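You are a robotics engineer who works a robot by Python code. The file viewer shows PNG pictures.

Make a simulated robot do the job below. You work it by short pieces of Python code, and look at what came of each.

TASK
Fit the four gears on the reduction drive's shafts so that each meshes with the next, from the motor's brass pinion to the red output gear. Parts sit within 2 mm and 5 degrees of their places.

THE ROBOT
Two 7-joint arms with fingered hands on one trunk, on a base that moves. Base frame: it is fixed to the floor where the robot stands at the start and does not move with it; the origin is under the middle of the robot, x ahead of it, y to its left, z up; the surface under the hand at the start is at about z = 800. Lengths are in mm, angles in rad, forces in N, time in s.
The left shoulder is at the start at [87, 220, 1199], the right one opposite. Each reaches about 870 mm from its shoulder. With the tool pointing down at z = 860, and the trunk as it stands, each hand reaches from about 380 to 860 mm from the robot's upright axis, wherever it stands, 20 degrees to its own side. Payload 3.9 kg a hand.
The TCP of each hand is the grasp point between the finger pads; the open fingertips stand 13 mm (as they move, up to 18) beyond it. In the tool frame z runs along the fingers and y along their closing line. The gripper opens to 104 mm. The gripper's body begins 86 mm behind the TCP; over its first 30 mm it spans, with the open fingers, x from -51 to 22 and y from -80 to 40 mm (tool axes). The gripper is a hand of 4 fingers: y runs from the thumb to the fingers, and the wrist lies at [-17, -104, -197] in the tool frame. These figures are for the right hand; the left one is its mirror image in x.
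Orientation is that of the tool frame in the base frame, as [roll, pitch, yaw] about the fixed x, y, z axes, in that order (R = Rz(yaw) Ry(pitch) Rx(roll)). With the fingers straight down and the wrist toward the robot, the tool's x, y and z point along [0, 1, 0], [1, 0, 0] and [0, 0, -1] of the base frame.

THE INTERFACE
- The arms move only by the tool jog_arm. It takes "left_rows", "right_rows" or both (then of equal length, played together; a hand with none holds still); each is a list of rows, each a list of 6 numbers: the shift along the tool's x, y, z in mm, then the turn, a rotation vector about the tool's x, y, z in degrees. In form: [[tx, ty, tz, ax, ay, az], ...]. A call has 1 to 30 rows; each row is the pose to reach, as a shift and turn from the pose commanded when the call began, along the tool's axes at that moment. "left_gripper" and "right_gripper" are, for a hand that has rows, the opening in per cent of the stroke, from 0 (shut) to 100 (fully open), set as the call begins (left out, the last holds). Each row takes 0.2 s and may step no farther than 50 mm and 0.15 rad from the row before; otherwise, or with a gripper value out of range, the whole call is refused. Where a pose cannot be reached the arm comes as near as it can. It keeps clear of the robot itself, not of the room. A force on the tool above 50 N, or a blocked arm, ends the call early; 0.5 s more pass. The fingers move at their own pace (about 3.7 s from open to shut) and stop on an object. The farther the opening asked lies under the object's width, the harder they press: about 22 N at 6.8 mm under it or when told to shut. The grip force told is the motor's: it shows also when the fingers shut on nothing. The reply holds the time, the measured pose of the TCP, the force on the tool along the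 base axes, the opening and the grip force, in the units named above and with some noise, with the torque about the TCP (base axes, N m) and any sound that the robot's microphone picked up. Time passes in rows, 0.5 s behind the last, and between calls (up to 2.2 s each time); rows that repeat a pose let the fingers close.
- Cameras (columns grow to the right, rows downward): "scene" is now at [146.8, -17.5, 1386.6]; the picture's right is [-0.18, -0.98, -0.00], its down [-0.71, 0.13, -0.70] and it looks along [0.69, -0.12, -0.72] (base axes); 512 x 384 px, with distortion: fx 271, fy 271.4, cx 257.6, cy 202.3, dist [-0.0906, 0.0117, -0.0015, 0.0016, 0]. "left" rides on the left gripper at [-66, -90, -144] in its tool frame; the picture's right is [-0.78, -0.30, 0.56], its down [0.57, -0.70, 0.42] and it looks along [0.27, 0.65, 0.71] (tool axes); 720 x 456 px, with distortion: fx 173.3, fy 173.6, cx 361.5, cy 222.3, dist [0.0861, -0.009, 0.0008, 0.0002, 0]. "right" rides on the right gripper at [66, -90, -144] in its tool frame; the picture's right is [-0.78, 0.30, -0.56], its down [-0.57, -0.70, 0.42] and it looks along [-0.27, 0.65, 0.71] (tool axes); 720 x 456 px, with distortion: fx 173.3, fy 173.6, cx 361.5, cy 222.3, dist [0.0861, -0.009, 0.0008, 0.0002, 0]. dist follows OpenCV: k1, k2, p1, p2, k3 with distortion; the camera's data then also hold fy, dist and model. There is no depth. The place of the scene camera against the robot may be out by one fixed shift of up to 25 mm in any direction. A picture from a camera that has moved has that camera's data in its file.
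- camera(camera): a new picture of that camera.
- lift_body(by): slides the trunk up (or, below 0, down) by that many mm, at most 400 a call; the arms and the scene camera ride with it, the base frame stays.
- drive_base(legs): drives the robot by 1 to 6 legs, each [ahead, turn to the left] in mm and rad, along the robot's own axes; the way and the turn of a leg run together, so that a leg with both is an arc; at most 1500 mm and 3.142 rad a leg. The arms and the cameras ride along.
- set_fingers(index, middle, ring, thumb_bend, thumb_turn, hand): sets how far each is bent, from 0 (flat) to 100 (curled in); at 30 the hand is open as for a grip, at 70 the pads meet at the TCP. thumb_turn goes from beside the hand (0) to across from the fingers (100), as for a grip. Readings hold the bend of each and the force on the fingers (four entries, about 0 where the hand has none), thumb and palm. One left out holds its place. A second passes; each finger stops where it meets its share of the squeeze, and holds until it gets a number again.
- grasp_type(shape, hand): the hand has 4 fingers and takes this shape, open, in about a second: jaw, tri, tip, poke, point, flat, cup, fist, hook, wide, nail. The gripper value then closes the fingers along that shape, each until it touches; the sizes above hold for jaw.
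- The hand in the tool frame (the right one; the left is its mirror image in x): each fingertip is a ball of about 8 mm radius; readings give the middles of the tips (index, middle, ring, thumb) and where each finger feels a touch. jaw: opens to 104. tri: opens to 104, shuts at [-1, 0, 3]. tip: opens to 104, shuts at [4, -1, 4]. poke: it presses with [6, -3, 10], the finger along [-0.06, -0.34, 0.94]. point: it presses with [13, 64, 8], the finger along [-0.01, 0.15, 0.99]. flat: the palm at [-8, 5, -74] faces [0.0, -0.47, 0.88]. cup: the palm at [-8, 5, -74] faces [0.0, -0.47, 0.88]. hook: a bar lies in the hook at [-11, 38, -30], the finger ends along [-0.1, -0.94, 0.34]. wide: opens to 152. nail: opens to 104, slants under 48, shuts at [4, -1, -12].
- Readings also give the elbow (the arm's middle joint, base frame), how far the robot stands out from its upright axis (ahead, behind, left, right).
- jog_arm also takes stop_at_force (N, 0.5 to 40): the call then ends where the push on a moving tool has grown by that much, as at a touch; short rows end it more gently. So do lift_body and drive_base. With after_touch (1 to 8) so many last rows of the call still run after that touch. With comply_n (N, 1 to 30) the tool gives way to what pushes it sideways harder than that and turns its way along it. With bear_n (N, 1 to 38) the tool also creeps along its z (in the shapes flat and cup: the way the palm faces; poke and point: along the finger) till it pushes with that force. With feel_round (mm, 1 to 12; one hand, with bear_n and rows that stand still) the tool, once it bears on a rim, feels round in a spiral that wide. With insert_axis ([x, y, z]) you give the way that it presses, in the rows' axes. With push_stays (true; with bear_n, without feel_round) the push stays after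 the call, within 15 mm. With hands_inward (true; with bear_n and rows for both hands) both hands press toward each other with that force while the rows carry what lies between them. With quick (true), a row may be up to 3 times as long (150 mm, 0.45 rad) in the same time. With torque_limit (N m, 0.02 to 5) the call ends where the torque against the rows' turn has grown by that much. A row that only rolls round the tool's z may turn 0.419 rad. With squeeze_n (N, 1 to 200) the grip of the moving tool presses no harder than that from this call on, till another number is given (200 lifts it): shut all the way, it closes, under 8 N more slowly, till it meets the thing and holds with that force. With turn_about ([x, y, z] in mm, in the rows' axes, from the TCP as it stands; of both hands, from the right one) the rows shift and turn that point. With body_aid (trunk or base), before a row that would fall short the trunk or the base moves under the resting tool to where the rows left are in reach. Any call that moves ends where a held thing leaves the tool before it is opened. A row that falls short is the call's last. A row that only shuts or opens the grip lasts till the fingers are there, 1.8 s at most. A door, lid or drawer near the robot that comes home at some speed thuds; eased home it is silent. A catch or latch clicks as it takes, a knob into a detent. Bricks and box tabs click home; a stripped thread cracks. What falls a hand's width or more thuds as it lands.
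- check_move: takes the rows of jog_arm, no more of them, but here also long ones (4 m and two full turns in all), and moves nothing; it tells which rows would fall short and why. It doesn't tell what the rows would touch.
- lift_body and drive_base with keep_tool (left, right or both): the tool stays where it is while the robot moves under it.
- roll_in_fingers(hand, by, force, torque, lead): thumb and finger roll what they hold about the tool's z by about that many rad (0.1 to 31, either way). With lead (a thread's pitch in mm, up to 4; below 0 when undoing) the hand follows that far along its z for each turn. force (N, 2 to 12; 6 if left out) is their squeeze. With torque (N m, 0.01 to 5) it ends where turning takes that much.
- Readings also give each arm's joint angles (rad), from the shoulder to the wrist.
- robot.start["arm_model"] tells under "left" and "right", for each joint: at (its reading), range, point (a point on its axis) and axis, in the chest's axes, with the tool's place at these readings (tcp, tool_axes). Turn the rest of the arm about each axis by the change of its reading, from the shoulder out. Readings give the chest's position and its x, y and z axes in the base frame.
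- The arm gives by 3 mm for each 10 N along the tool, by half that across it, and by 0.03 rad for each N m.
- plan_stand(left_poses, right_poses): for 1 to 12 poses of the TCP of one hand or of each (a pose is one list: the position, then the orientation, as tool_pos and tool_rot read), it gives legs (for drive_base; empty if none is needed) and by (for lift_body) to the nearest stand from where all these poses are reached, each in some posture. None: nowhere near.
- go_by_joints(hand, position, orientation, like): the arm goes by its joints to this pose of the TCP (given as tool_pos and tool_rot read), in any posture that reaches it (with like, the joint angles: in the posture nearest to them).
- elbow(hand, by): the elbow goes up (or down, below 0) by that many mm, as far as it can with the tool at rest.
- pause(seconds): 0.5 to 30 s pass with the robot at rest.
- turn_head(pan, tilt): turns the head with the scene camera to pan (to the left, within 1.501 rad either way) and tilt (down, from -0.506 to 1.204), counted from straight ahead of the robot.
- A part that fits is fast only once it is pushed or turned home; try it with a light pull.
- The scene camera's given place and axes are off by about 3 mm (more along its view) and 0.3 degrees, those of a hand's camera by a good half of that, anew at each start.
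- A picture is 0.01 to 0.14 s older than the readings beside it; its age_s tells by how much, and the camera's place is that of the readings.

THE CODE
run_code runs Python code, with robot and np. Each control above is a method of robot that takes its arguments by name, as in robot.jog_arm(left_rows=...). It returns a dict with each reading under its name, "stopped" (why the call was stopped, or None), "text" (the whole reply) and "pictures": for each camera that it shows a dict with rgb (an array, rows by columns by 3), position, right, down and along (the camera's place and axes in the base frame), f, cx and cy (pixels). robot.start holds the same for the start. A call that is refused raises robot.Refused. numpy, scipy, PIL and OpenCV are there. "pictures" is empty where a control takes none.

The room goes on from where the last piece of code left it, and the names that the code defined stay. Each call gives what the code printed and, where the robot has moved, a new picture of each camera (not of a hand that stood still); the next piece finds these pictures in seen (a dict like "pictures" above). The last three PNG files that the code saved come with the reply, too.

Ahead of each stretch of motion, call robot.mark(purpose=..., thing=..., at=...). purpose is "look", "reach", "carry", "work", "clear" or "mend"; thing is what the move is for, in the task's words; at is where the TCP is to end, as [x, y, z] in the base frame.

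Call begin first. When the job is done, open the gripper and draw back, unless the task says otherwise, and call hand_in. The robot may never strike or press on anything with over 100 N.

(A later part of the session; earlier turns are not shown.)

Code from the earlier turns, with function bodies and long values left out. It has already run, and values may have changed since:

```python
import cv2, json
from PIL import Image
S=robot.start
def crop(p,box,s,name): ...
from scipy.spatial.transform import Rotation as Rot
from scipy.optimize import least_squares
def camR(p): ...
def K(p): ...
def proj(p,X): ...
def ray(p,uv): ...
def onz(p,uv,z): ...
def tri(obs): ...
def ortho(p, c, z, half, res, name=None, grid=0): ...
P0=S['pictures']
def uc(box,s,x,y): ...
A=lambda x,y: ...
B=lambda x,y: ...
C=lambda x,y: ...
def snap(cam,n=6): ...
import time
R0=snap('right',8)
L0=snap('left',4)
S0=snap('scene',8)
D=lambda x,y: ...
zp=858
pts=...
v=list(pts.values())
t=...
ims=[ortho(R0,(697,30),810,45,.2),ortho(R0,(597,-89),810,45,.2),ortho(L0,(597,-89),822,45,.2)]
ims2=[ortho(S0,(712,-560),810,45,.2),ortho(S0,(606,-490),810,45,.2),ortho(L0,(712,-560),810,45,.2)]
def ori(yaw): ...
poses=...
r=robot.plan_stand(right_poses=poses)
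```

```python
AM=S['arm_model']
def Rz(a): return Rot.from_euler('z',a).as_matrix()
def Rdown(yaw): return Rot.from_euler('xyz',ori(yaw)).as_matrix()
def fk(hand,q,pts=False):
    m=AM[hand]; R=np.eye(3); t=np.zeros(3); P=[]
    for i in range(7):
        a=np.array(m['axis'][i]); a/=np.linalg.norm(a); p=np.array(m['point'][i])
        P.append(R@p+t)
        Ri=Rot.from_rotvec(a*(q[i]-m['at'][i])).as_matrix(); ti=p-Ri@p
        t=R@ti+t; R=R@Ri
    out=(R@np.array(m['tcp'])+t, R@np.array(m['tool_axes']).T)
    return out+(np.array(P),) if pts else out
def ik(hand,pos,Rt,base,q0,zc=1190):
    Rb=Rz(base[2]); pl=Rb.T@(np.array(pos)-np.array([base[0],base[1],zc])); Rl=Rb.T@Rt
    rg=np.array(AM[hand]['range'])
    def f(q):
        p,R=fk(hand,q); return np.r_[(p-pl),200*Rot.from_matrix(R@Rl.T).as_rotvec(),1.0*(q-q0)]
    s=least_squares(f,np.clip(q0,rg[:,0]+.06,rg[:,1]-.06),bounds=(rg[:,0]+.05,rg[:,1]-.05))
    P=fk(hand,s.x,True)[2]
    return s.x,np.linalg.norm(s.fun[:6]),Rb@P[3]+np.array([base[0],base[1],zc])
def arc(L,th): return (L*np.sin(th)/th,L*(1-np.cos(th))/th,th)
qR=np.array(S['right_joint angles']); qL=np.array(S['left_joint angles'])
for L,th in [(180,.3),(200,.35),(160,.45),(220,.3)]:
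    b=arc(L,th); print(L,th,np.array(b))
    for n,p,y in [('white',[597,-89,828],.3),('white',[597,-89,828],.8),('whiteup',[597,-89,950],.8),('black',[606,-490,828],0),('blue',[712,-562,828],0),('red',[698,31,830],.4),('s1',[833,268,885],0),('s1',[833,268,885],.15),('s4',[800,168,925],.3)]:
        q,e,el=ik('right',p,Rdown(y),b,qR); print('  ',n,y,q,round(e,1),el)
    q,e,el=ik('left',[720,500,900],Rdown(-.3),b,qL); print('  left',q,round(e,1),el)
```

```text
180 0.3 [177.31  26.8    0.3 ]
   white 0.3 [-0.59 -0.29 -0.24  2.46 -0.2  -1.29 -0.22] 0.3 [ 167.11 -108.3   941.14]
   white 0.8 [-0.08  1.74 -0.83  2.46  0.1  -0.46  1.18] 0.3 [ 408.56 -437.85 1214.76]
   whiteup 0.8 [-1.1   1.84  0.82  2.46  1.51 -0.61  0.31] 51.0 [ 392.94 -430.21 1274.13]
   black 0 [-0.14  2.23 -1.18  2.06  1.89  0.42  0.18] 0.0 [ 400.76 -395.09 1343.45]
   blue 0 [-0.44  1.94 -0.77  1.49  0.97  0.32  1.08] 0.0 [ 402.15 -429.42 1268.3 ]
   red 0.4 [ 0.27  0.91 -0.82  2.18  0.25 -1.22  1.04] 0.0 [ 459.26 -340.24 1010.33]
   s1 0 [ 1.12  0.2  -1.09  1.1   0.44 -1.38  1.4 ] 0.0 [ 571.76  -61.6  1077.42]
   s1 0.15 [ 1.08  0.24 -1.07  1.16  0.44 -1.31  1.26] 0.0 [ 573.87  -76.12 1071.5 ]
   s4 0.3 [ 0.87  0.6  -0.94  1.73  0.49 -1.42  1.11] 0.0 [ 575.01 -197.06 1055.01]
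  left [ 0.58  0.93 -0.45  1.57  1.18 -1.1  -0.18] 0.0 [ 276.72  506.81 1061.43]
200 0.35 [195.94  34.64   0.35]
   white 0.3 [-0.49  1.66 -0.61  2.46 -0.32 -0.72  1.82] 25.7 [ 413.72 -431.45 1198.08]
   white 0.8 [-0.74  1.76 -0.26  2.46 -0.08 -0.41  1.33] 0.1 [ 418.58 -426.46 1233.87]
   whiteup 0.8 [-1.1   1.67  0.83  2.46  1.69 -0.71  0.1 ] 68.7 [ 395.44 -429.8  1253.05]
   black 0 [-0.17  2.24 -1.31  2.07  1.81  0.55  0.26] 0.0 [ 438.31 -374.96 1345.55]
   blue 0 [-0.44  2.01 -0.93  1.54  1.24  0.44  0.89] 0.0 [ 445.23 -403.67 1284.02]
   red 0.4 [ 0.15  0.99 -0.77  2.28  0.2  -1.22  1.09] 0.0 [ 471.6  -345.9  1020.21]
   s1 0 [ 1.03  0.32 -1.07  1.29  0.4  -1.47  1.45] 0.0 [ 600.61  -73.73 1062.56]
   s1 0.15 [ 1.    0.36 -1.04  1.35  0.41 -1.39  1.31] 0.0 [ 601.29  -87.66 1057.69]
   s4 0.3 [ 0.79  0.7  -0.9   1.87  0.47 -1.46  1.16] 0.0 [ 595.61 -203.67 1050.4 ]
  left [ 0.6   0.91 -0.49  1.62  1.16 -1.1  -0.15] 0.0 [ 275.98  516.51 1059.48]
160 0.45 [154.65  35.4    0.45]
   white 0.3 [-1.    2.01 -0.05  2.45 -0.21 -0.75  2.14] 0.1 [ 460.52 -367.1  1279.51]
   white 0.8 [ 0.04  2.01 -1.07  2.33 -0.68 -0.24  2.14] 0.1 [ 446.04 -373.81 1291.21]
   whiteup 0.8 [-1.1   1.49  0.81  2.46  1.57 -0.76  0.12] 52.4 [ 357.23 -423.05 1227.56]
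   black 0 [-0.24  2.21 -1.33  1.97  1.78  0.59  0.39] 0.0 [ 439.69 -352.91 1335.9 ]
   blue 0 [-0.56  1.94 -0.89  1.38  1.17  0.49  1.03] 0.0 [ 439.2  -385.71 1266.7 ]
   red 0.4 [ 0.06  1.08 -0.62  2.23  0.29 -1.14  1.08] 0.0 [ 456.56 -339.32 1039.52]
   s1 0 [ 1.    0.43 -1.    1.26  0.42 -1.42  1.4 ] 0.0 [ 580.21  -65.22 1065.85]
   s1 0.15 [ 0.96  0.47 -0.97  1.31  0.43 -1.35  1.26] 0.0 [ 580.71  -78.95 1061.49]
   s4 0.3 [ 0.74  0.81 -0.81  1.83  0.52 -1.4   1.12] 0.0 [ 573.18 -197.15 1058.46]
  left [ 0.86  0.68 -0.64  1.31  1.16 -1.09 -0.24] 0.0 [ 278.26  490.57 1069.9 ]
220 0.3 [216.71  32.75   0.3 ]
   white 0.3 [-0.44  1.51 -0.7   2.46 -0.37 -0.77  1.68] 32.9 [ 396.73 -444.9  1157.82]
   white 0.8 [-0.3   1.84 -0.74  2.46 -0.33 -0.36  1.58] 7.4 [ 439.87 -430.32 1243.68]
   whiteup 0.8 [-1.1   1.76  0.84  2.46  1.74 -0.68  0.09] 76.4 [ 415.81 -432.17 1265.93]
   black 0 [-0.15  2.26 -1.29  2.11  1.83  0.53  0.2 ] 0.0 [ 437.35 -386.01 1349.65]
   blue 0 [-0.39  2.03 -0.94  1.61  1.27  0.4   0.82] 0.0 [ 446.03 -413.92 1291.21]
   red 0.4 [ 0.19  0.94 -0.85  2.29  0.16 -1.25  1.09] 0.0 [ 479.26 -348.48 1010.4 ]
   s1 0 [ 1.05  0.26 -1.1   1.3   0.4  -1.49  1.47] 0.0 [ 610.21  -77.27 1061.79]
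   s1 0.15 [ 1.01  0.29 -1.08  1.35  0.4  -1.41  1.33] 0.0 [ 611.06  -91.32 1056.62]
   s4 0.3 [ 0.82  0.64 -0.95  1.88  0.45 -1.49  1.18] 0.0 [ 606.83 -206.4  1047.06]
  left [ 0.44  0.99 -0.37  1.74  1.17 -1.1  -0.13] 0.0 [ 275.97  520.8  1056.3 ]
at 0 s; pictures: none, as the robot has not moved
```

```python
from scipy.interpolate import CubicSpline, PchipInterpolator
ST=dict((k,v) for k,v in S.items() if k not in('pictures','arm_model'))
LOG=[]
def upd(r):
    for k,v in r.items():
        if k!='pictures': ST[k]=v
    LOG.append({k:v for k,v in r.items() if k!='pictures'}); return r
def pose(h): return np.array(ST[h+'_tool_pos'],float),Rot.from_euler('xyz',ST[h+'_tool_rot']).as_matrix()
def show(h):
    print('stopped:',ST['stopped'],'| t',ST['time_s'])
    for k in ['tool_pos','tool_rot','wrist_force','moment','grip_width','gripper_force','bend','finger forces','fingertips','joint angles']: print(' ',k,ST[h+'_'+k])
    known=set(S.keys())
    for k in LOG[-1]:
        if k not in known: print(' ',k,LOG[-1][k])
    print('  chest',ST['chest position'])
def rows_to(h,wps,Rt=None,n=None,v=220,w=0.45):
    p0,R0_=pose(h); Rt=R0_ if Rt is None else Rt
    P=np.vstack([p0]+[np.array(x,float) for x in wps])
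    # corner-rounded path (Chaikin), eased in and out
    Q=P.copy()
    for _ in range(5):
        if len(Q)>2:
            N=[Q[0]]
            for i in range(len(Q)-1):
                if i>0: N.append(.75*Q[i]+.25*Q[i+1])
                if i<len(Q)-2: N.append(.25*Q[i]+.75*Q[i+1])
            Q=np.array(N+[Q[-1]])
    s=np.r_[0,np.cumsum(np.linalg.norm(np.diff(Q,axis=0),axis=1))]
    rv=Rot.from_matrix(R0_.T@Rt).as_rotvec()
    if n is None: n=int(np.clip(np.ceil(max(s[-1]/v,np.linalg.norm(rv)/w*0.7)*1.57/.2),3,30))
    rows=[]; path=[]
    for i in range(1,n+1):
        u=.5-.5*np.cos(np.pi*i/n)
        p=np.array([np.interp(u*s[-1],s,Q[:,k]) for k in range(3)]); path.append(p)
        rows.append([float(x) for x in np.r_[R0_.T@(p-p0),np.degrees(rv*u)]])
    rows_to.path=np.array(path)
    return rows
def jog(h,rows,grip=None,**kw):
    a={h+'_rows':rows}
    if grip is not None: a[h+'_gripper']=float(grip)
    return upd(robot.jog_arm(**a,**kw))
def chk(h,rows): 
    t=robot.check_move(**{h+'_rows':rows})['text']; print(t); return t
VIEWS={'L':[L0],'R':[R0],'S':[S0]}
for p,h in((L0,'left'),(R0,'right')): p['tcp'],p['Rt']=pose(h); p['tips']=np.array(ST[h+'_fingertips'])
def look(cam,n=4):
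    p=snap(cam,n)
    if cam!='scene': p['tcp'],p['Rt']=pose(cam); p['tips']=np.array(ST[cam+'_fingertips'])
    VIEWS[cam[0].upper()].append(p); return p
rows=rows_to('left',[[590,-78,960],[597,-89,875]],Rdown(-.35))
chk('left',rows)
q,e,el=ik('left',[597,-89,828],Rdown(-.35),(0,0,0),qL); print(q,e,el)
```

```text
every row is in reach
left fingertips at the last pose, as now bent (base frame): [[649.0, -120.0, 873.0], [657.0, -99.0, 872.0], [666.0, -76.0, 876.0], [541.0, -68.0, 875.0]]
[ 0.92  0.37 -1.21  1.51  0.43 -1.12  1.05] 0.007841161346634417 [ 324.03  262.   1035.9 ]
at 0 s; pictures: scene
```

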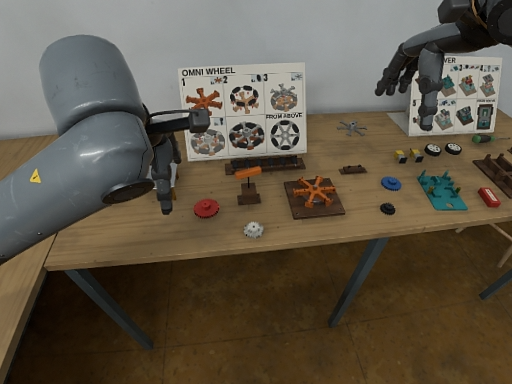

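```python
robot.mark(purpose='reach',thing='white gear',at=[597,-89,828])
upd(robot.grasp_type(shape='tri',hand='left')); show('left')
rows=rows_to('left',[[590,-78,960],[597,-89,872]],Rdown(-.45))
r=jog('left',rows,grip=48); show('left'); print(r['text'])
L1=look('left'); R1=look('right'); S1=look('scene')
crop(L1,(280,150,460,330),6,'a.png')
crop(R1,(140,140,280,270),8,'b.png')
crop(S1,(90,130,210,220),10,'c.png')
```

```text
stopped: None | t 0.9
  tool_pos [500.8, 64.3, 1083.9]
  tool_rot [-3.142, 0.0, 1.57]
  wrist_force [-0.4, -0.1, -0.2]
  moment [0.0, 0.06, -0.02]
  grip_width 104.1
  gripper_force 0.0
  bend [30.0, 30.0, 92.0, 30.0, 98.0]
  finger forces [0.1, 0.1, 0.0, 0.0, 0.0, 0.0]
  fingertips [[-12.6, 58.9, 2.9], [10.8, 60.1, 5.1], [30.2, -8.2, -48.7], [-0.4, -60.2, 0.8]]
  joint angles [0.958, 0.799, -0.717, 2.323, 0.794, -1.897, 1.295]
  chest [0.1, -0.6, 1190.2]
stopped: None | t 3.5
  tool_pos [596.2, -90.0, 871.3]
  tool_rot [-3.138, 0.005, 1.128]
  wrist_force [-0.1, 0.5, -0.5]
  moment [-0.03, 0.01, -0.01]
  grip_width 49.7
  gripper_force 0.0
  bend [51.0, 51.0, 95.0, 50.0, 100.0]
  finger forces [0.0, 0.0, 0.1, 0.0, 0.0, 0.1]
  fingertips [[-9.8, 33.3, 4.1], [11.4, 32.0, 3.6], [30.3, -6.4, -54.1], [-0.1, -34.0, 2.9]]
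  joint angles [0.983, 0.428, -1.173, 1.597, 0.555, -1.141, 0.948]
  left joints allow a turn about the tool's z of [1.745, -1.571]
  chest [0.0, -0.5, 1190.3]
time_s: 3.5
left_tool_pos: [596.2, -90.0, 871.3]
left_tool_rot: [-3.138, 0.005, 1.128]
left_wrist_force: [-0.1, 0.5, -0.5]
left_moment: [-0.03, 0.01, -0.01]
left_grip_width: 49.7
left_gripper_force: 0.0
left_shape: tri
left_bend: [51.0, 51.0, 95.0, 50.0, 100.0]
left_finger forces: [0.0, 0.0, 0.1, 0.0, 0.0, 0.1]
left_fingertips: [[-9.8, 33.3, 4.1], [11.4, 32.0, 3.6], [30.3, -6.4, -54.1], [-0.1, -34.0, 2.9]]
left_joint angles: [0.983, 0.428, -1.173, 1.597, 0.555, -1.141, 0.948]
left_elbow: [334.3, 277.5, 1055.1]
right_tool_pos: [511.3, -326.0, 1179.7]
right_tool_rot: [-3.141, 0.0, 1.571]
right_wrist_force: [-0.3, 0.1, -0.4]
right_moment: [-0.02, 0.02, 0.01]
right_grip_width: 103.6
right_gripper_force: 0.1
right_shape: jaw
right_bend: [30.0, 30.0, 30.0, 30.0, 98.0]
right_finger forces: [0.0, 0.0, 0.0, 0.1, 0.0, 0.1]
right_fingertips: [[11.4, 58.9, 3.2], [-11.8, 60.1, 4.0], [-34.4, 59.0, -0.1], [-0.6, -60.4, 0.8]]
right_joint angles: [0.391, 1.667, 0.098, 2.192, 1.506, -1.407, 0.75]
right_elbow: [126.7, -505.2, 1239.0]
left joints allow a turn about the tool's z of: [1.745, -1.571]
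trunk travel left (down, up): [-643.0, 297.0]
robot x, y, heading: [2.2, -2.8, 0.002]
stands out: [667.0, 235.0, 338.0, 576.0]
chest position: [0.0, -0.5, 1190.3]
chest axes: [[1.0, 0.0001, -0.0001], [-0.0001, 1.0, 0.0], [0.0001, 0.0, 1.0]]
head pan, tilt: [-0.178, 0.799]
at 4 s; pictures: scene, left, a.png, b.png, c.png
```

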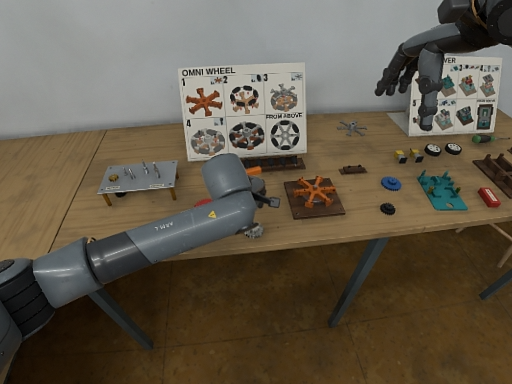

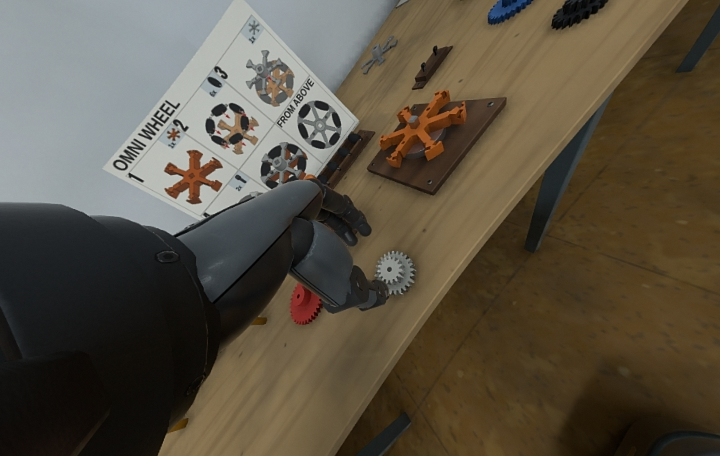

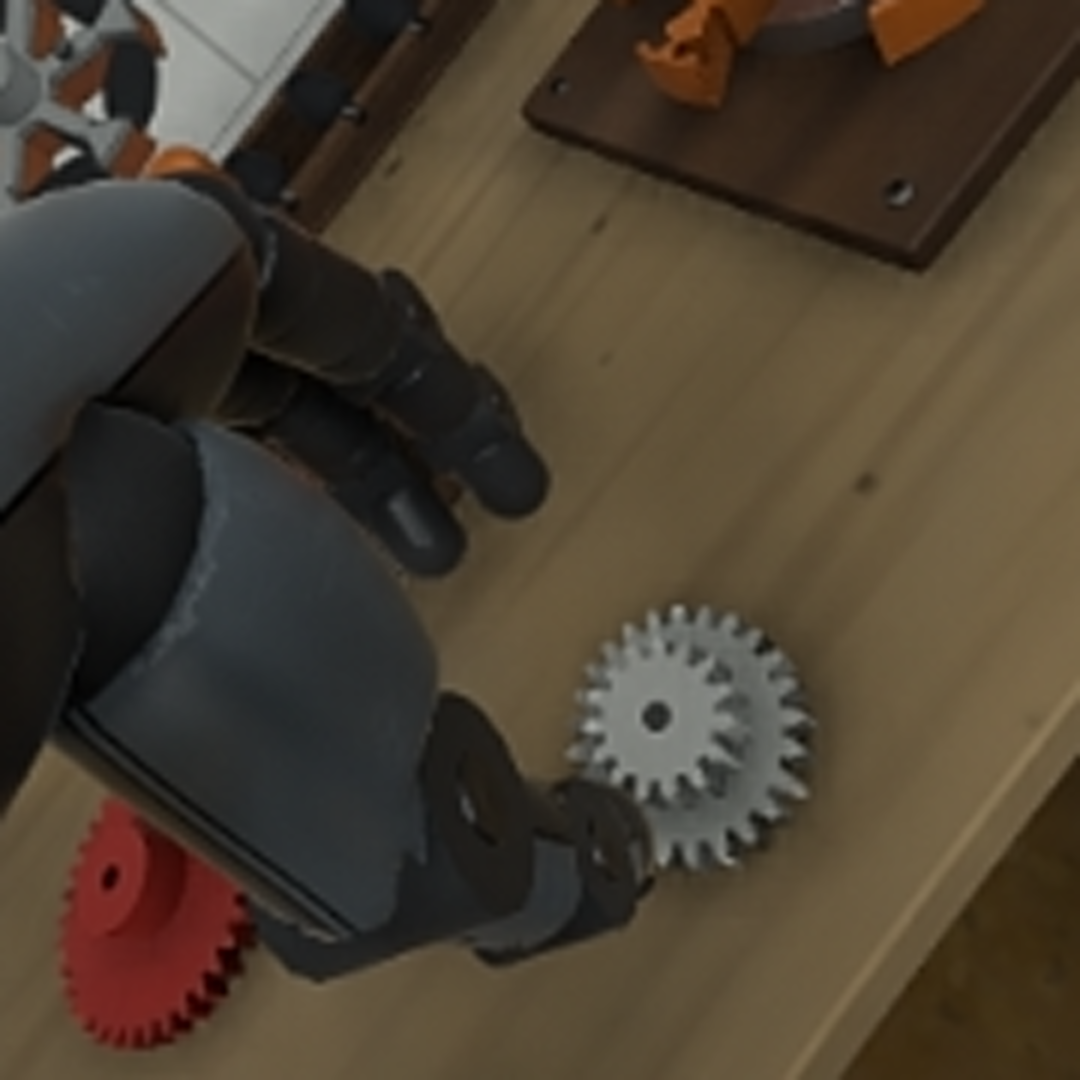

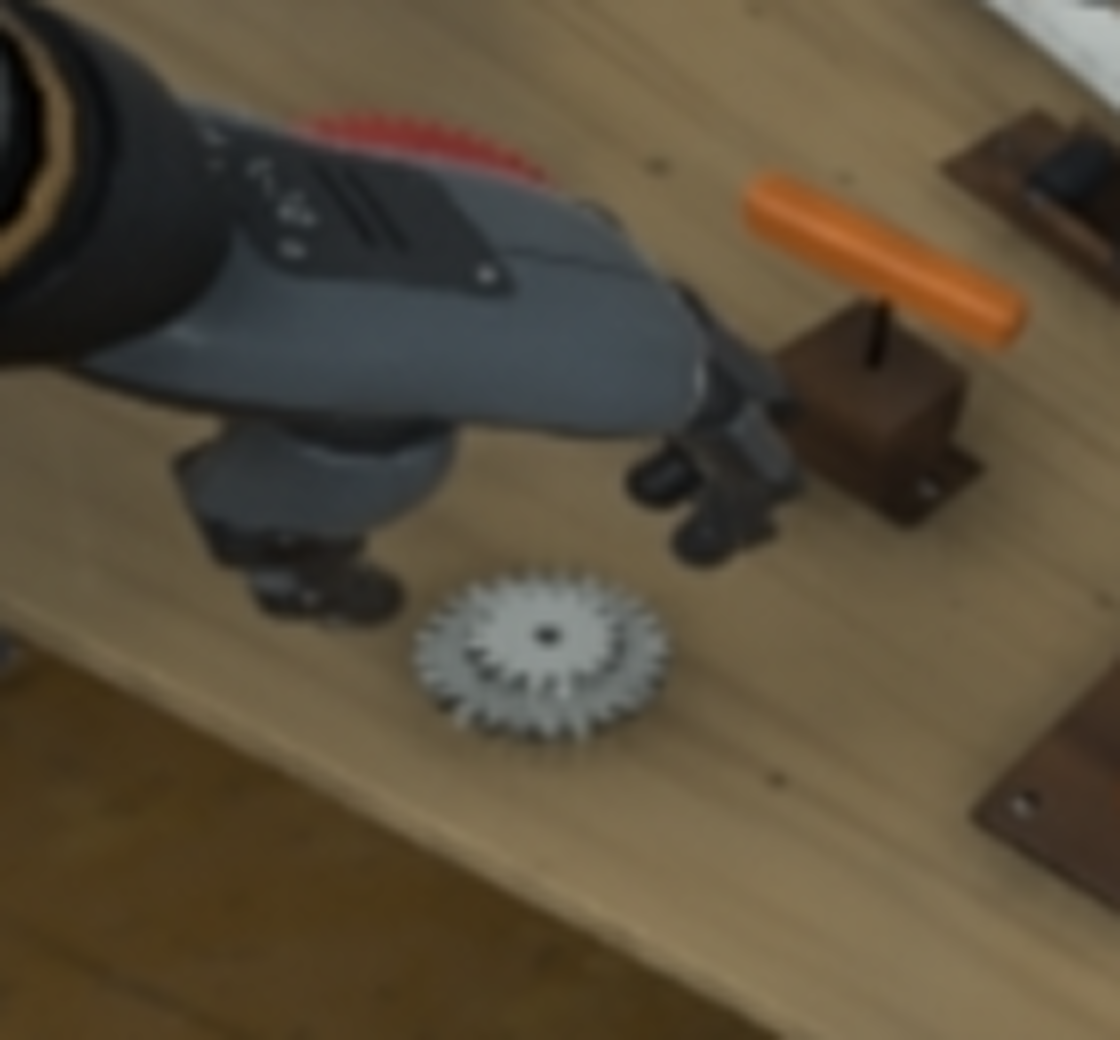

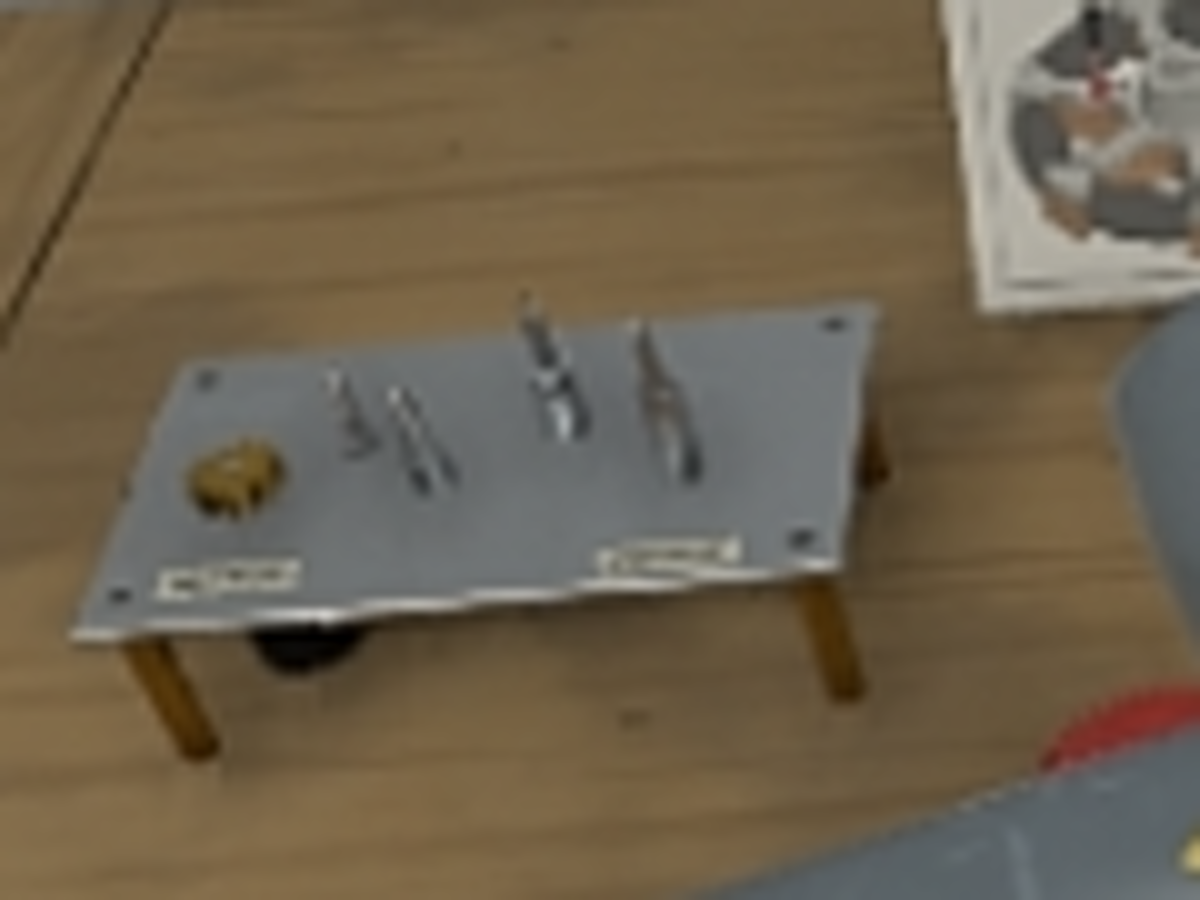

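```python
def U(box,s): return lambda x,y: np.array(uc(box,s,x,y))
l0=U((385,195),12); l0b=U((300,0),3); l1=U((280,150),6); r1=U((140,140),8); r0=U((20,0),5); r0b=U((70,15),11); s0=U((130,100),4); s1=U((90,130),10)
for p in VIEWS['L']: p['cam']='L'
for p in VIEWS['R']: p['cam']='R'
for p in VIEWS['S']: p['cam']='S'
OBS={'white':[(L0,l0(1073,296)),(L1,l1(657,716)),(R1,r1(547,635)),(S0,s0(495,507))],
'red':[(L0,l0(232,287)),(L1,l1(110,878)),(R0,r0(857,812)),(S0,s0(303,416))],
'spot1':[(L1,l1(865,484)),(R1,r1(777,779)),(L0,l0b(623,614)),(S0,s0(592,509))],
'spot2':[(L0,l0(205,100)),(R1,r1(657,165)),(S0,s0(328,370))],
'spot3':[(L0,l0(54,537)),(R0,r0(661,755)),(S0,s0(186,454))],
'bscrew':[(L1,l1(898,193)),(R1,r1(1024,803)),(L0,l0b(686,524)),(S0,s0(669,456))],
'bscrew2':[(L1,l1(560,86)),(L0,l0b(552,441))],
'ps_nl':[(S1,s1(121,596)),(R0,r0(160,144))],'ps_fl':[(S1,s1(207,380)),(R0,r0b(503,170))],
'ps_fr':[(S1,s1(834,324)),(R0,r0(932,511))],'ps_nr':[(S1,s1(802,540)),(R0,r0b(1060,1060))],
'motor':[(S1,s1(232,467)),(R0,r0b(262,220))],
't1':[(S1,s1(334,378)),(R0,r0b(560,290))],'t2':[(S1,s1(396,396)),(R0,r0b(560,360))],'t3':[(S1,s1(530,303)),(R0,r0b(893,478))],'t4':[(S1,s1(637,327)),(R0,r0b(953,605))]}
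tw=lambda p,i:p['tcp']+p['Rt']@p['tips'][i]
FIX=[(L1,l1(513,483),tw(L1,0),1.0),(L1,l1(432,541),tw(L1,1),1.0),(R1,r1(702,537),tw(L1,0),1.),(R1,r1(655,480),tw(L1,1),1.),(R1,r1(375,595),tw(L1,3),1.)]
for p,uv,X,_ in FIX: print('tip',proj(p,X)-uv)
CAL={c:np.zeros(6) for c in 'LRS'}
def cor(p,c=None):
    c=CAL[p['cam']] if c is None else c
    R=camR(p); q=dict(p); q['position']=np.array(p['position'])+R.T@c[:3]
    R2=Rot.from_rotvec(np.radians(c[3:])).as_matrix()@R
    q['right'],q['down'],q['along']=R2; return q
def bundle(OBS,FIX,extra=None,verbose=True):
    names=list(OBS); X0=np.array([tri(OBS[n])[0] for n in names])
    sig={'L':[1.7]*3+[.17]*3,'R':[1.7]*3+[.17]*3,'S':[10]*3+[.3]*3}
    def f(v):
        c={k:v[6*i:6*i+6] for i,k in enumerate('LRS')}; X=v[18:].reshape(-1,3); res=[]; cache={}
        def cc(p):
            if id(p) not in cache: cache[id(p)]=cor(p,c[p['cam']])
            return cache[id(p)]
        for n,x in zip(names,X):
            for p,uv in OBS[n]: res+=list((proj(cc(p),x)-uv)/.3)
        for p,uv,x,s in FIX: res+=list((proj(cc(p),x)-uv)/s)
        zs=[x[2] for n,x in zip(names,X) if n.startswith('spot')]; res+=list((np.array(zs)-np.mean(zs))/.1)
        zs=[x[2] for n,x in zip(names,X) if n.startswith('ps_')]; res+=list((np.array(zs)-np.mean(zs))/.1)
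        if extra: res+=list(extra(dict(zip(names,X))))
        for k in 'LRS': res+=list(c[k]/sig[k])
        return np.array(res)
    s=least_squares(f,np.r_[np.zeros(18),X0.ravel()],loss='soft_l1',f_scale=2)
    sd=np.sqrt(np.diag(np.linalg.inv(s.jac.T@s.jac)))
    for i,k in enumerate('LRS'): CAL[k]=s.x[6*i:6*i+6]; print(k,CAL[k],'+-',sd[6*i:6*i+6])
    X=dict(zip(names,s.x[18:].reshape(-1,3)))
    if verbose:
        for i,n in enumerate(names): print(n,X[n],sd[18+3*i:21+3*i],[round(float(np.linalg.norm(proj(cor(p),X[n])-uv)),2) for p,uv in OBS[n]])
        print('fix',[proj(cor(p),x)-uv for p,uv,x,s_ in FIX])
    return X
X=bundle(OBS,FIX)
v=[X[k] for k in ['motor','t1','t2','t3','t4']]; print([np.linalg.norm((v[i+1]-v[i])[:2]) for i in range(4)])
w=X['white']
Image.fromarray(np.hstack([ortho(cor(L1),w,w[2],35,.1),ortho(cor(L1),w,w[2]-11,35,.1)])).save('a.png')
crop(L1,(480,0,620,45),10,'b.png')
```

```text
tip [0.29 0.79]
tip [-0.06  1.81]
tip [-0.28  3.17]
tip [-0.6  2.8]
tip [-3.45  2.86]
L [ 0.19  1.54 -0.76 -0.19 -0.06  0.3 ] +- [0.72 0.88 1.27 0.14 0.09 0.12]
R [-0.09  3.59 -1.68  0.22  0.13  0.08] +- [1.31 1.55 1.57 0.16 0.13 0.14]
S [ 5.41  6.05 12.63 -0.   -0.01  0.41] +- [3.21 3.35 2.89 0.25 0.24 0.17]
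white [593.67 -91.9  822.03] [1.28 0.7  2.04] [0.13, 0.09, 0.24, 0.24]
red [694.    28.19 825.93] [1.63 1.13 1.89] [0.09, 0.07, 0.04, 0.15]
spot1 [ 593.35 -158.07  806.  ] [1.27 0.71 2.01] [0.12, 0.23, 0.18, 0.13]
spot2 [759.86   9.9  806.  ] [1.91 1.12 2.01] [0.2, 0.17, 0.33]
spot3 [678.64  96.9  806.  ] [1.62 1.34 2.01] [0.41, 0.66, 6.26]
bscrew [ 620.2  -218.15  819.37] [1.47 0.92 2.13] [0.17, 0.08, 0.1, 0.18]
bscrew2 [ 744.9  -224.72  819.25] [3.43 1.84 3.07] [0.17, 0.18]
ps_nl [761.26 316.02 864.15] [2.57 3.03 2.52] [0.14, 0.09]
ps_fl [860.35 312.28 864.15] [3.13 3.1  2.52] [0.1, 0.07]
ps_fr [851.26 117.71 864.15] [3.   2.08 2.52] [0.23, 0.15]
ps_nr [751.52 121.6  864.15] [2.39 2.   2.51] [0.15, 0.12]
motor [801.06 288.58 875.1 ] [2.96 3.22 2.78] [0.09, 0.06]
t1 [820.36 257.75 888.29] [3.05 3.04 2.71] [0.08, 0.06]
t2 [797.1  233.27 897.22] [2.84 2.84 2.61] [0.3, 0.2]
t3 [813.96 192.87 910.1 ] [2.92 2.62 2.53] [0.27, 0.19]
t4 [787.32 158.14 918.45] [2.67 2.34 2.39] [0.26, 0.18]
fix [array([-0.1 ,  0.04]), array([-0.46,  0.99]), array([1. , 0.8]), array([0.7 , 0.45]), array([-1.62,  0.12])]
[np.float64(36.3733126898185), np.float64(33.77693199693078), np.float64(43.77335815377466), np.float64(43.770545909170046)]
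at 4 s; pictures: a.png, b.png
```

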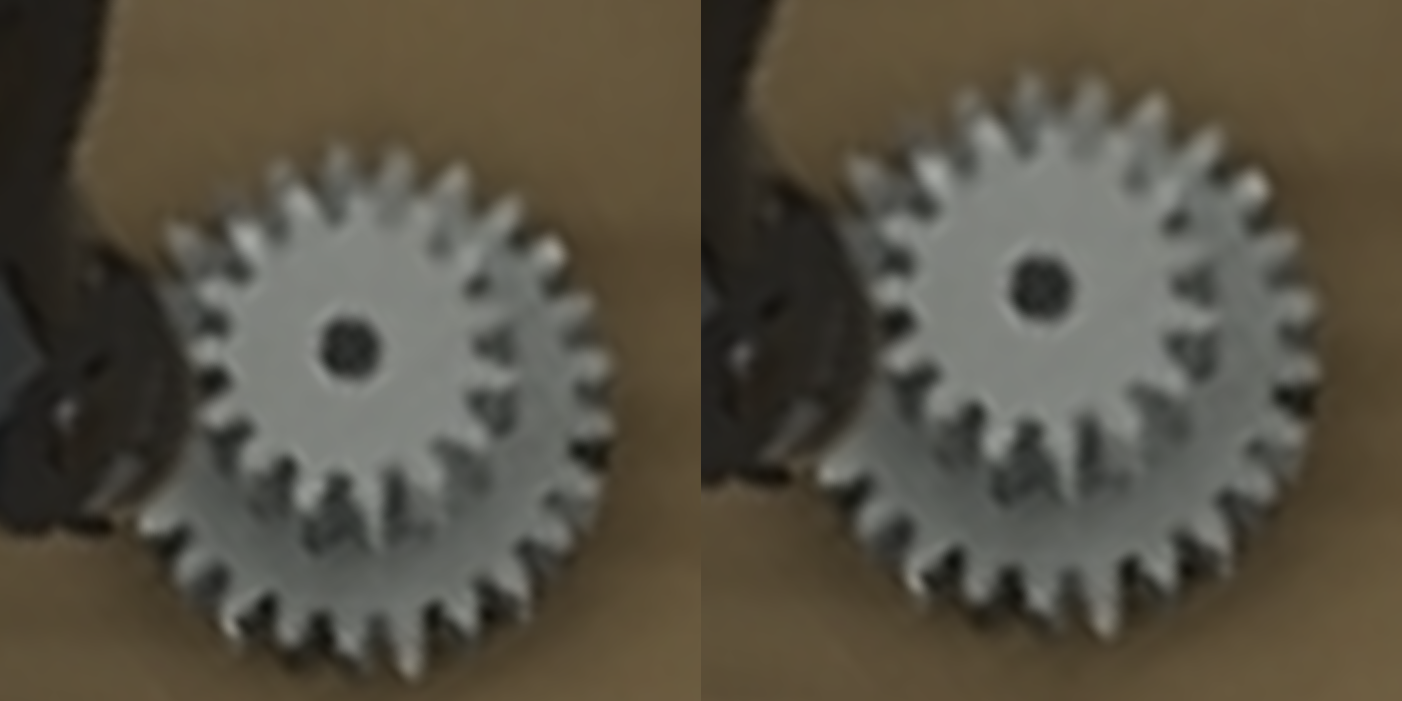

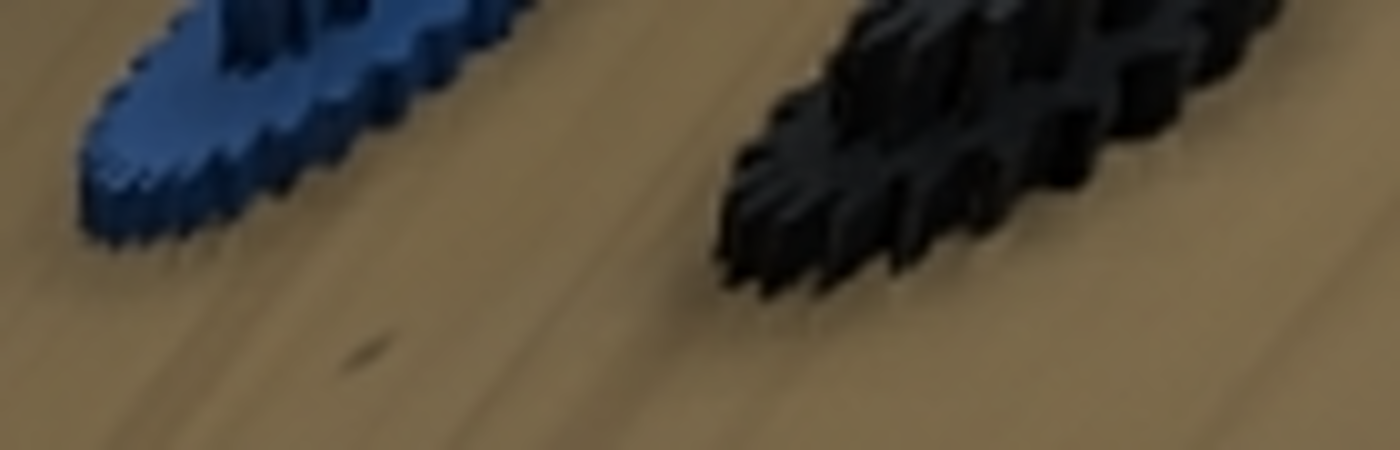

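```python
def prof(N,m=2.,ha=1.,hf=1.25,bl=0.3):
    if N<0:
        a=np.linspace(0,2*np.pi,48,endpoint=False); return np.c_[np.cos(a),np.sin(a)]*(-N)
    rp=m*N/2; ra=rp+ha*m; rf=rp-hf*m; al=np.radians(20); rb=rp*np.cos(al)
    inv=lambda a:np.tan(a)-a
    def half(r): return (np.pi*m/2-bl)/(2*rp)+inv(al)-inv(np.arccos(min(1,rb/r)))
    rs=[rf,rp,ra]; pts=[]
    for k in range(N):
        c=2*np.pi*k/N
        pts+=[(r,c-half(r)) for r in rs]+[(r,c+half(r)) for r in rs[::-1]]
    pts=np.array(pts); return np.c_[pts[:,0]*np.cos(pts[:,1]),pts[:,0]*np.sin(pts[:,1])]
def rend(p,box,parts,ss=6,blur=.6):
    # parts: list of dict(o,R,prof,z0,z1,ph), drawn in order. returns feature stack
    x0,y0,x1,y1=box; H,W=(y1-y0)*ss,(x1-x0)*ss
    lab=np.zeros((H,W),np.int32); NF=5*len(parts)+1; T=[np.r_[1,np.zeros(NF-1)]]
    px=lambda X:np.round((((proj(p,X)-[x0,y0])+.5)*ss-.5)*16).astype(np.int32)
    cam=np.array(p['position'])
    for j,g in enumerate(parts):
        P=g['prof']@Rz(g['ph'])[:2,:2].T; n=len(P)
        top=g['o']+np.c_[P,np.full(n,g['z1'])]@g['R'].T; bot=g['o']+np.c_[P,np.full(n,g['z0'])]@g['R'].T
        tp,bp=px(top),px(bot)
        if g['z1']>g['z0']:
            e=np.roll(P,-1,0)-P; nn=np.c_[e[:,1],-e[:,0],np.zeros(n)]; nn/=np.linalg.norm(nn,axis=1)[:,None]; nw=nn@g['R'].T
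            mid=(top+np.roll(top,-1,0))/2; vis=((cam-mid)*nw).sum(1)>0
            rr=np.linalg.norm(P+e/2,axis=1); rr=(rr-rr.mean())/2
            for i in np.argsort(-np.linalg.norm(mid-cam,axis=1)):
                if vis[i]:
                    f=np.zeros(NF); f[1+5*j+1:1+5*j+5]=[1,nw[i,0],nw[i,1],rr[i]]; T.append(f); k=(i+1)%n
                    cv2.fillConvexPoly(lab,np.array([tp[i],tp[k],bp[k],bp[i]]),len(T)-1,8,4)
        f=np.zeros(NF); f[1+5*j]=1; T.append(f); cv2.fillPoly(lab,[tp],len(T)-1,8,4)
    F=np.array(T,np.float32)[lab].reshape(y1-y0,ss,x1-x0,ss,NF).mean((1,3))
    if blur>0: F=cv2.GaussianBlur(F,(5,5),blur)
    return F
def gparts(q):
    R=Rot.from_rotvec([q.get('rx',0),q.get('ry',0),0]).as_matrix(); o=np.array([q['x'],q['y'],q['z']])  # o = top centre
    kw=dict(m=q.get('m',2.),bl=q.get('bl',.3),ha=q.get('ha',1.),hf=q.get('hf',1.25))
    out=[]
    if q['N']: out.append(dict(o=o,R=R,prof=prof(q['N'],**kw),z0=-q['hp']-q['hw'],z1=-q['hp'],ph=q['pw']))
    out+=[dict(o=o,R=R,prof=prof(q['n'],**kw),z0=-q['hp'],z1=0,ph=q['pp']),dict(o=o,R=R,prof=prof(-q['rb']),z0=0,z1=q.get('hs',0),ph=0)]
    return out
STEP=dict(x=.15,y=.15,z=.15,hp=.2,hw=.3,pw=.008,pp=.012,rb=.15,bl=.15,ha=.08,hf=.08,rx=.01,ry=.01,m=.015,blur=.05,n=.15,hs=.2)
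def gbox(p,q,mg=4):
    uv=np.vstack([proj(p,g['o']+np.c_[g['prof'],np.full(len(g['prof']),z)]@g['R'].T) for g in gparts(q) for z in (g['z0'],g['z1'])])
    H,W=p['rgb'].shape[:2]
    return (max(0,int(uv[:,0].min())-mg),max(0,int(uv[:,1].min())-mg),min(W,int(uv[:,0].max())+mg+1),min(H,int(uv[:,1].max())+mg+1))
def gfit(views,q,free,name=None,it=12,dil=3,prior={},quiet=False):
    # views: list of (p, list of excluded polygons)
    q=dict(q); V=[]
    for p,ex in views:
        box=gbox(p,q); x0,y0,x1,y1=box
        F=rend(p,box,gparts(q)); m=cv2.dilate((F[...,0]<.5).astype(np.uint8),cv2.getStructuringElement(cv2.MORPH_ELLIPSE,(2*dil+1,2*dil+1)))
        for e in ex: cv2.fillPoly(m,[np.round((np.array(e)-[x0,y0])*16).astype(np.int32)],0,8,4)
        V.append((p,box,m>0,p['f32'][y0:y1,x0:x1]))
    def res(q,img=False):
        out=[];ims=[]
        for p,box,m,I in V:
            F=rend(p,box,gparts(q),blur=q.get('blur',.5)); H,W=m.shape
            yy,xx=np.mgrid[-1:1:H*1j,-1:1:W*1j]; bg=F[...,0]
            ex=[bg*xx,bg*yy,bg*xx*yy,bg*(xx*xx-yy*yy),bg*cv2.GaussianBlur(1-bg,(0,0),3),(1-bg)*xx,(1-bg)*yy]
            if q['N']: ex.append(F[...,1]*cv2.GaussianBlur(F[...,7],(0,0),4))
            A=np.dstack([F]+ex); Am=A[m].astype(float)
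            c=np.linalg.solve(Am.T@Am+1e-3*np.eye(Am.shape[1]),Am.T@I[m]); out.append((Am@c-I[m]).ravel())
            if img:
                M=A@c; ims.append(np.hstack([I,M*m[...,None],128+3*(I-M)*m[...,None]]))
        return ims if img else np.concatenate(out)
    r=res(q); sd={}
    for _ in range(it if free else 0):
        s=1.5*np.sqrt(np.mean(r**2)); w=1/np.sqrt(1+(r/s)**2)
        J=np.array([(res({**q,k:q.get(k,0)+STEP[k]})-res({**q,k:q.get(k,0)-STEP[k]}))/2 for k in free]).T*w[:,None]
        Hs=J.T@J; g=J.T@(r*w)
        for k,(mu,sg) in prior.items():
            i=free.index(k); a=2*s*STEP[k]/sg; Hs[i,i]+=a*a; g[i]+=a*2*s*(q.get(k,0)-mu)/sg
        d=-np.linalg.solve(Hs+1e-6*np.eye(len(free)),g); d*=min(1,8/np.abs(d).max())
        for k,x in zip(free,d): q[k]=q.get(k,0)+x*STEP[k]
        r=res(q); sd={k:v*STEP[k]*s*2 for k,v in zip(free,np.sqrt(np.diag(np.linalg.inv(Hs+1e-6*np.eye(len(free))))))}
        if np.abs(d).max()<.08: break
    q['rms']=float(np.sqrt(np.mean(r**2)))
    if free and not quiet: print('rms %.2f '%q['rms']+' '.join('%s=%.3f(%.3f)'%(k,q[k],sd[k]) for k in free))
    if name:
        ims=[cv2.resize(np.clip(i,0,255).astype(np.uint8),(1500,int(1500*i.shape[0]/i.shape[1])),interpolation=cv2.INTER_CUBIC) for i in res(q,True)]
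        Image.fromarray(np.vstack(ims)).save(name)
    return q
def phase_scan(views,q,keys=('pp','pw')):
    q=dict(q)
    for k in keys:
        N=q['N'] if k=='pw' else q['n']
        if N<=0: continue
        a=np.arange(8)*2*np.pi/N/8; e=[gfit(views,{**q,k:x},[])['rms'] for x in a]; q[k]=a[int(np.argmin(e))]
    return q
w=onz(L1,l1(657,716),820)
qW=dict(x=w[0],y=w[1],z=w[2],N=24,n=14,hp=9.,hw=7.,rb=3.1,pw=0,pp=0,bl=.4,ha=1.,hf=1.25,blur=.4)
vw=[(L1,[[l1(*a) for a in [(520,760),(600,770),(650,810),(668,880),(640,930),(520,930)]]])]
t=time.time()
qW=phase_scan(vw,qW); qW=gfit(vw,qW,['x','y','z','hp','hw','pw','pp'])
qW=gfit(vw,qW,['x','y','z','hp','hw','pw','pp','rb','bl','blur'],'a.png')
q2=gfit(vw,qW,['x','y','z','hp','hw','pw','pp','rb','bl','blur','ha','hf'],'a.png'); print(time.time()-t)
print(tri(OBS['white'][:2]),tri(OBS['red'][:2]),tri([OBS['spot1'][0],OBS['spot1'][2]]))
```

```text
rms 13.83 x=594.727(0.109) y=-92.424(0.073) z=820.467(0.165) hp=9.346(0.223) hw=0.739(0.421) pw=0.192(0.003) pp=0.108(0.007)
rms 13.82 x=594.444(0.074) y=-92.385(0.069) z=821.032(0.099) hp=9.503(0.163) hw=0.355(0.172) pw=0.192(0.003) pp=0.108(0.007) rb=2.835(0.224) bl=0.037(0.092) blur=0.484(0.049)
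rms 13.44 x=594.581(0.085) y=-92.337(0.066) z=821.160(0.103) hp=9.714(0.147) hw=0.436(0.210) pw=0.190(0.003) pp=0.107(0.007) rb=2.783(0.226) bl=-0.182(0.083) blur=0.503(0.045) ha=1.141(0.079) hf=0.931(0.056)
4.143513917922974
(array([596.33, -91.51, 817.47]), [array([-0.18, -0.4 ]), array([0.49, 0.62])]) (array([695.68,  29.09, 825.26]), [array([-0.06, -0.39]), array([0.27, 0.67])]) (array([ 595.05, -158.27,  802.34]), [array([0.45, 0.61]), array([-0.12, -0.45])])
at 4 s; pictures: a.png
```

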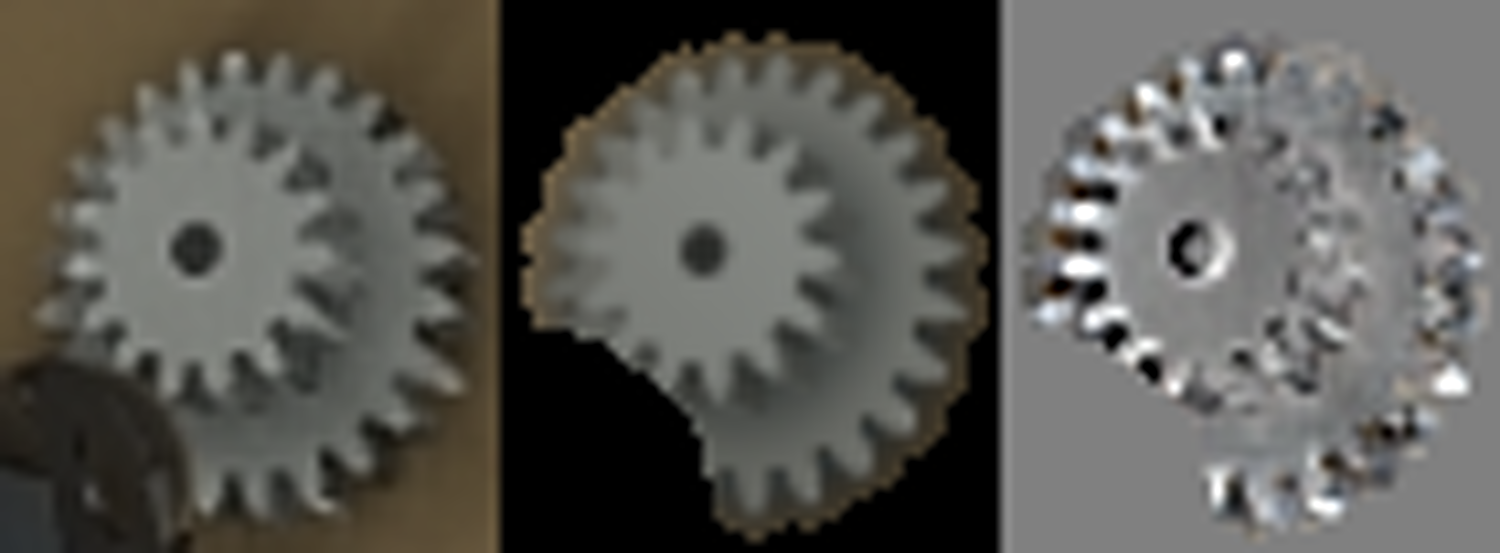

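```python
best=[]
for N in (23,24,25,26,27):
  for n in (14,15,16):
    q=dict(x=w[0],y=w[1],z=w[2],N=N,n=n,hp=9.5,hw=6.,rb=3.1,pw=0,pp=0,bl=.3,ha=1.,hf=1.25,blur=.4,m=2*26.3/(N+2))
    q=phase_scan(vw,q); q=gfit(vw,q,['x','y','z','hp','pw','pp'],quiet=True,it=6); best.append(q); print(N,n,round(q['rms'],2),round(q['z'],1),round(q['m'],3))
q=min(best,key=lambda q:q['rms'])
q.update(x=w[0],y=w[1],z=w[2])
qW=gfit(vw,q,['x','y','m','hp','hw','pw','pp','rb','bl','blur','ha','hf'],'a.png')
```

```text
23 14 15.62 819.4 2.104
23 15 13.63 819.8 2.104
23 16 16.26 820.3 2.104
24 14 13.81 820.0 2.023
24 15 11.57 820.2 2.023
24 16 14.01 821.1 2.023
25 14 14.21 821.0 1.948
25 15 10.48 820.6 1.948
25 16 13.12 820.9 1.948
26 14 15.36 820.0 1.879
26 15 13.27 820.3 1.879
26 16 15.03 820.4 1.879
27 14 16.53 821.1 1.814
27 15 15.95 819.8 1.814
27 16 16.63 820.6 1.814
rms 8.83 x=596.135(0.039) y=-91.829(0.034) m=2.008(0.006) hp=9.977(0.098) hw=6.288(0.795) pw=0.083(0.002) pp=0.334(0.003) rb=2.973(0.079) bl=0.043(0.056) blur=0.318(0.082) ha=0.934(0.053) hf=1.240(0.038)
at 4 s; pictures: a.png
```

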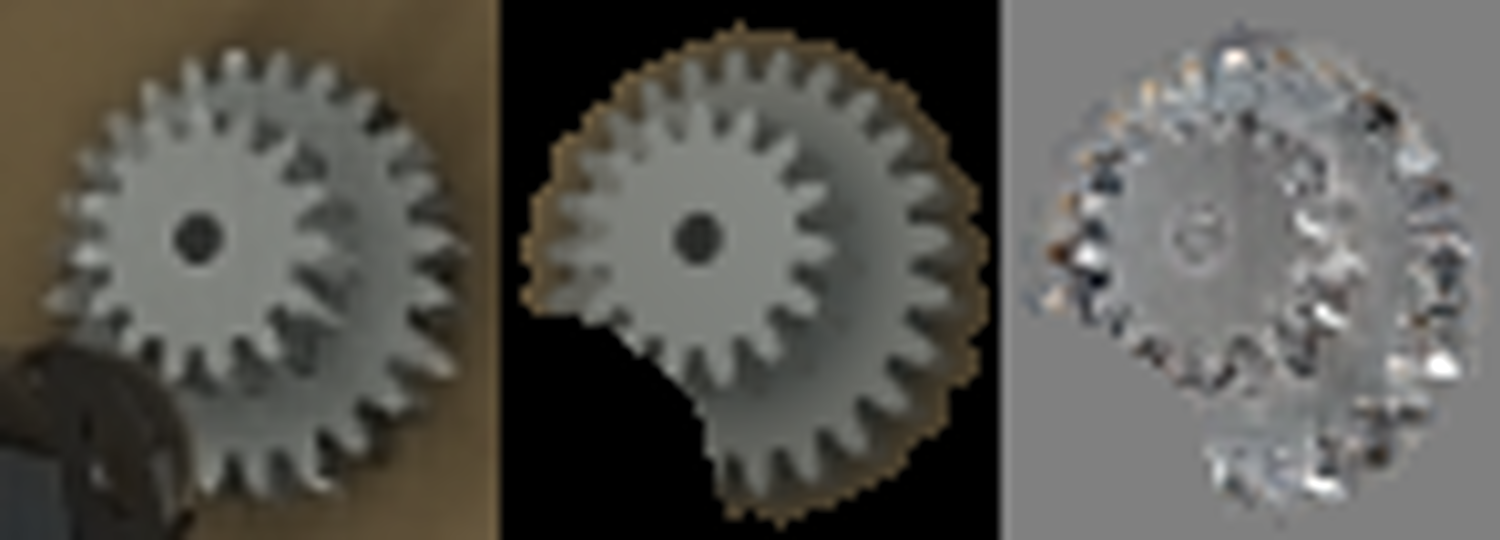

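```python
def line_rows(h,pts,Rt=None,nrot=None):
    p0,R0_=pose(h); rv=np.zeros(3) if Rt is None else Rot.from_matrix(R0_.T@Rt).as_rotvec(); nrot=nrot or len(pts)
    return [[float(x) for x in np.r_[R0_.T@(np.array(p)-p0),np.degrees(rv*min(1,(i+1)/nrot))]] for i,p in enumerate(pts)]
def descend_pts(h,xy,zslow,zend,fast=5.,slow=.8,nxy=4):
    p0,_=pose(h); n=max(1,int(np.ceil((p0[2]-zslow)/fast)))
    zs=list(np.linspace(p0[2],zslow,n+1)[1:])+list(np.arange(zslow-slow,zend-1e-6,-slow))
    return [np.r_[p0[:2]+(np.array(xy)-p0[:2])*min(1,(i+1)/nxy),z] for i,z in enumerate(zs)]
g=onz(cor(L1),l1(657,716),820.6); print(g)
Rt=Rdown(-.45); tgt=g-Rt@np.array([.8,.5,0])
rows=line_rows('left',descend_pts('left',tgt[:2],827,819.5),Rt,4)
r=jog('left',rows,grip=39,stop_at_force=2.0); show('left')
L2=look('left'); R2=look('right')
crop(L2,(310,200,420,310),9,'a.png')
crop(R2,(160,175,260,255),10,'b.png')
```

```text
[594.43 -91.89 820.6 ]
stopped: None | t 7.5
  tool_pos [592.8, -91.8, 820.4]
  tool_rot [3.14, -0.003, 1.121]
  wrist_force [0.1, -0.3, -0.9]
  moment [-0.03, 0.03, 0.02]
  grip_width 41.3
  gripper_force 0.0
  bend [54.0, 55.0, 95.0, 53.0, 100.0]
  finger forces [0.1, 0.0, 0.1, 0.0, 0.0, 0.1]
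  fingertips [[-9.4, 27.6, 4.4], [11.4, 28.0, 4.0], [30.3, -6.4, -54.1], [0.9, -29.2, 1.6]]
  joint angles [0.935, 0.393, -1.241, 1.508, 0.48, -1.042, 0.974]
  left joints allow a turn about the tool's z of [1.571, -1.396]
  chest [0.1, -0.6, 1190.2]
at 8 s; pictures: scene, left, a.png, b.png
```

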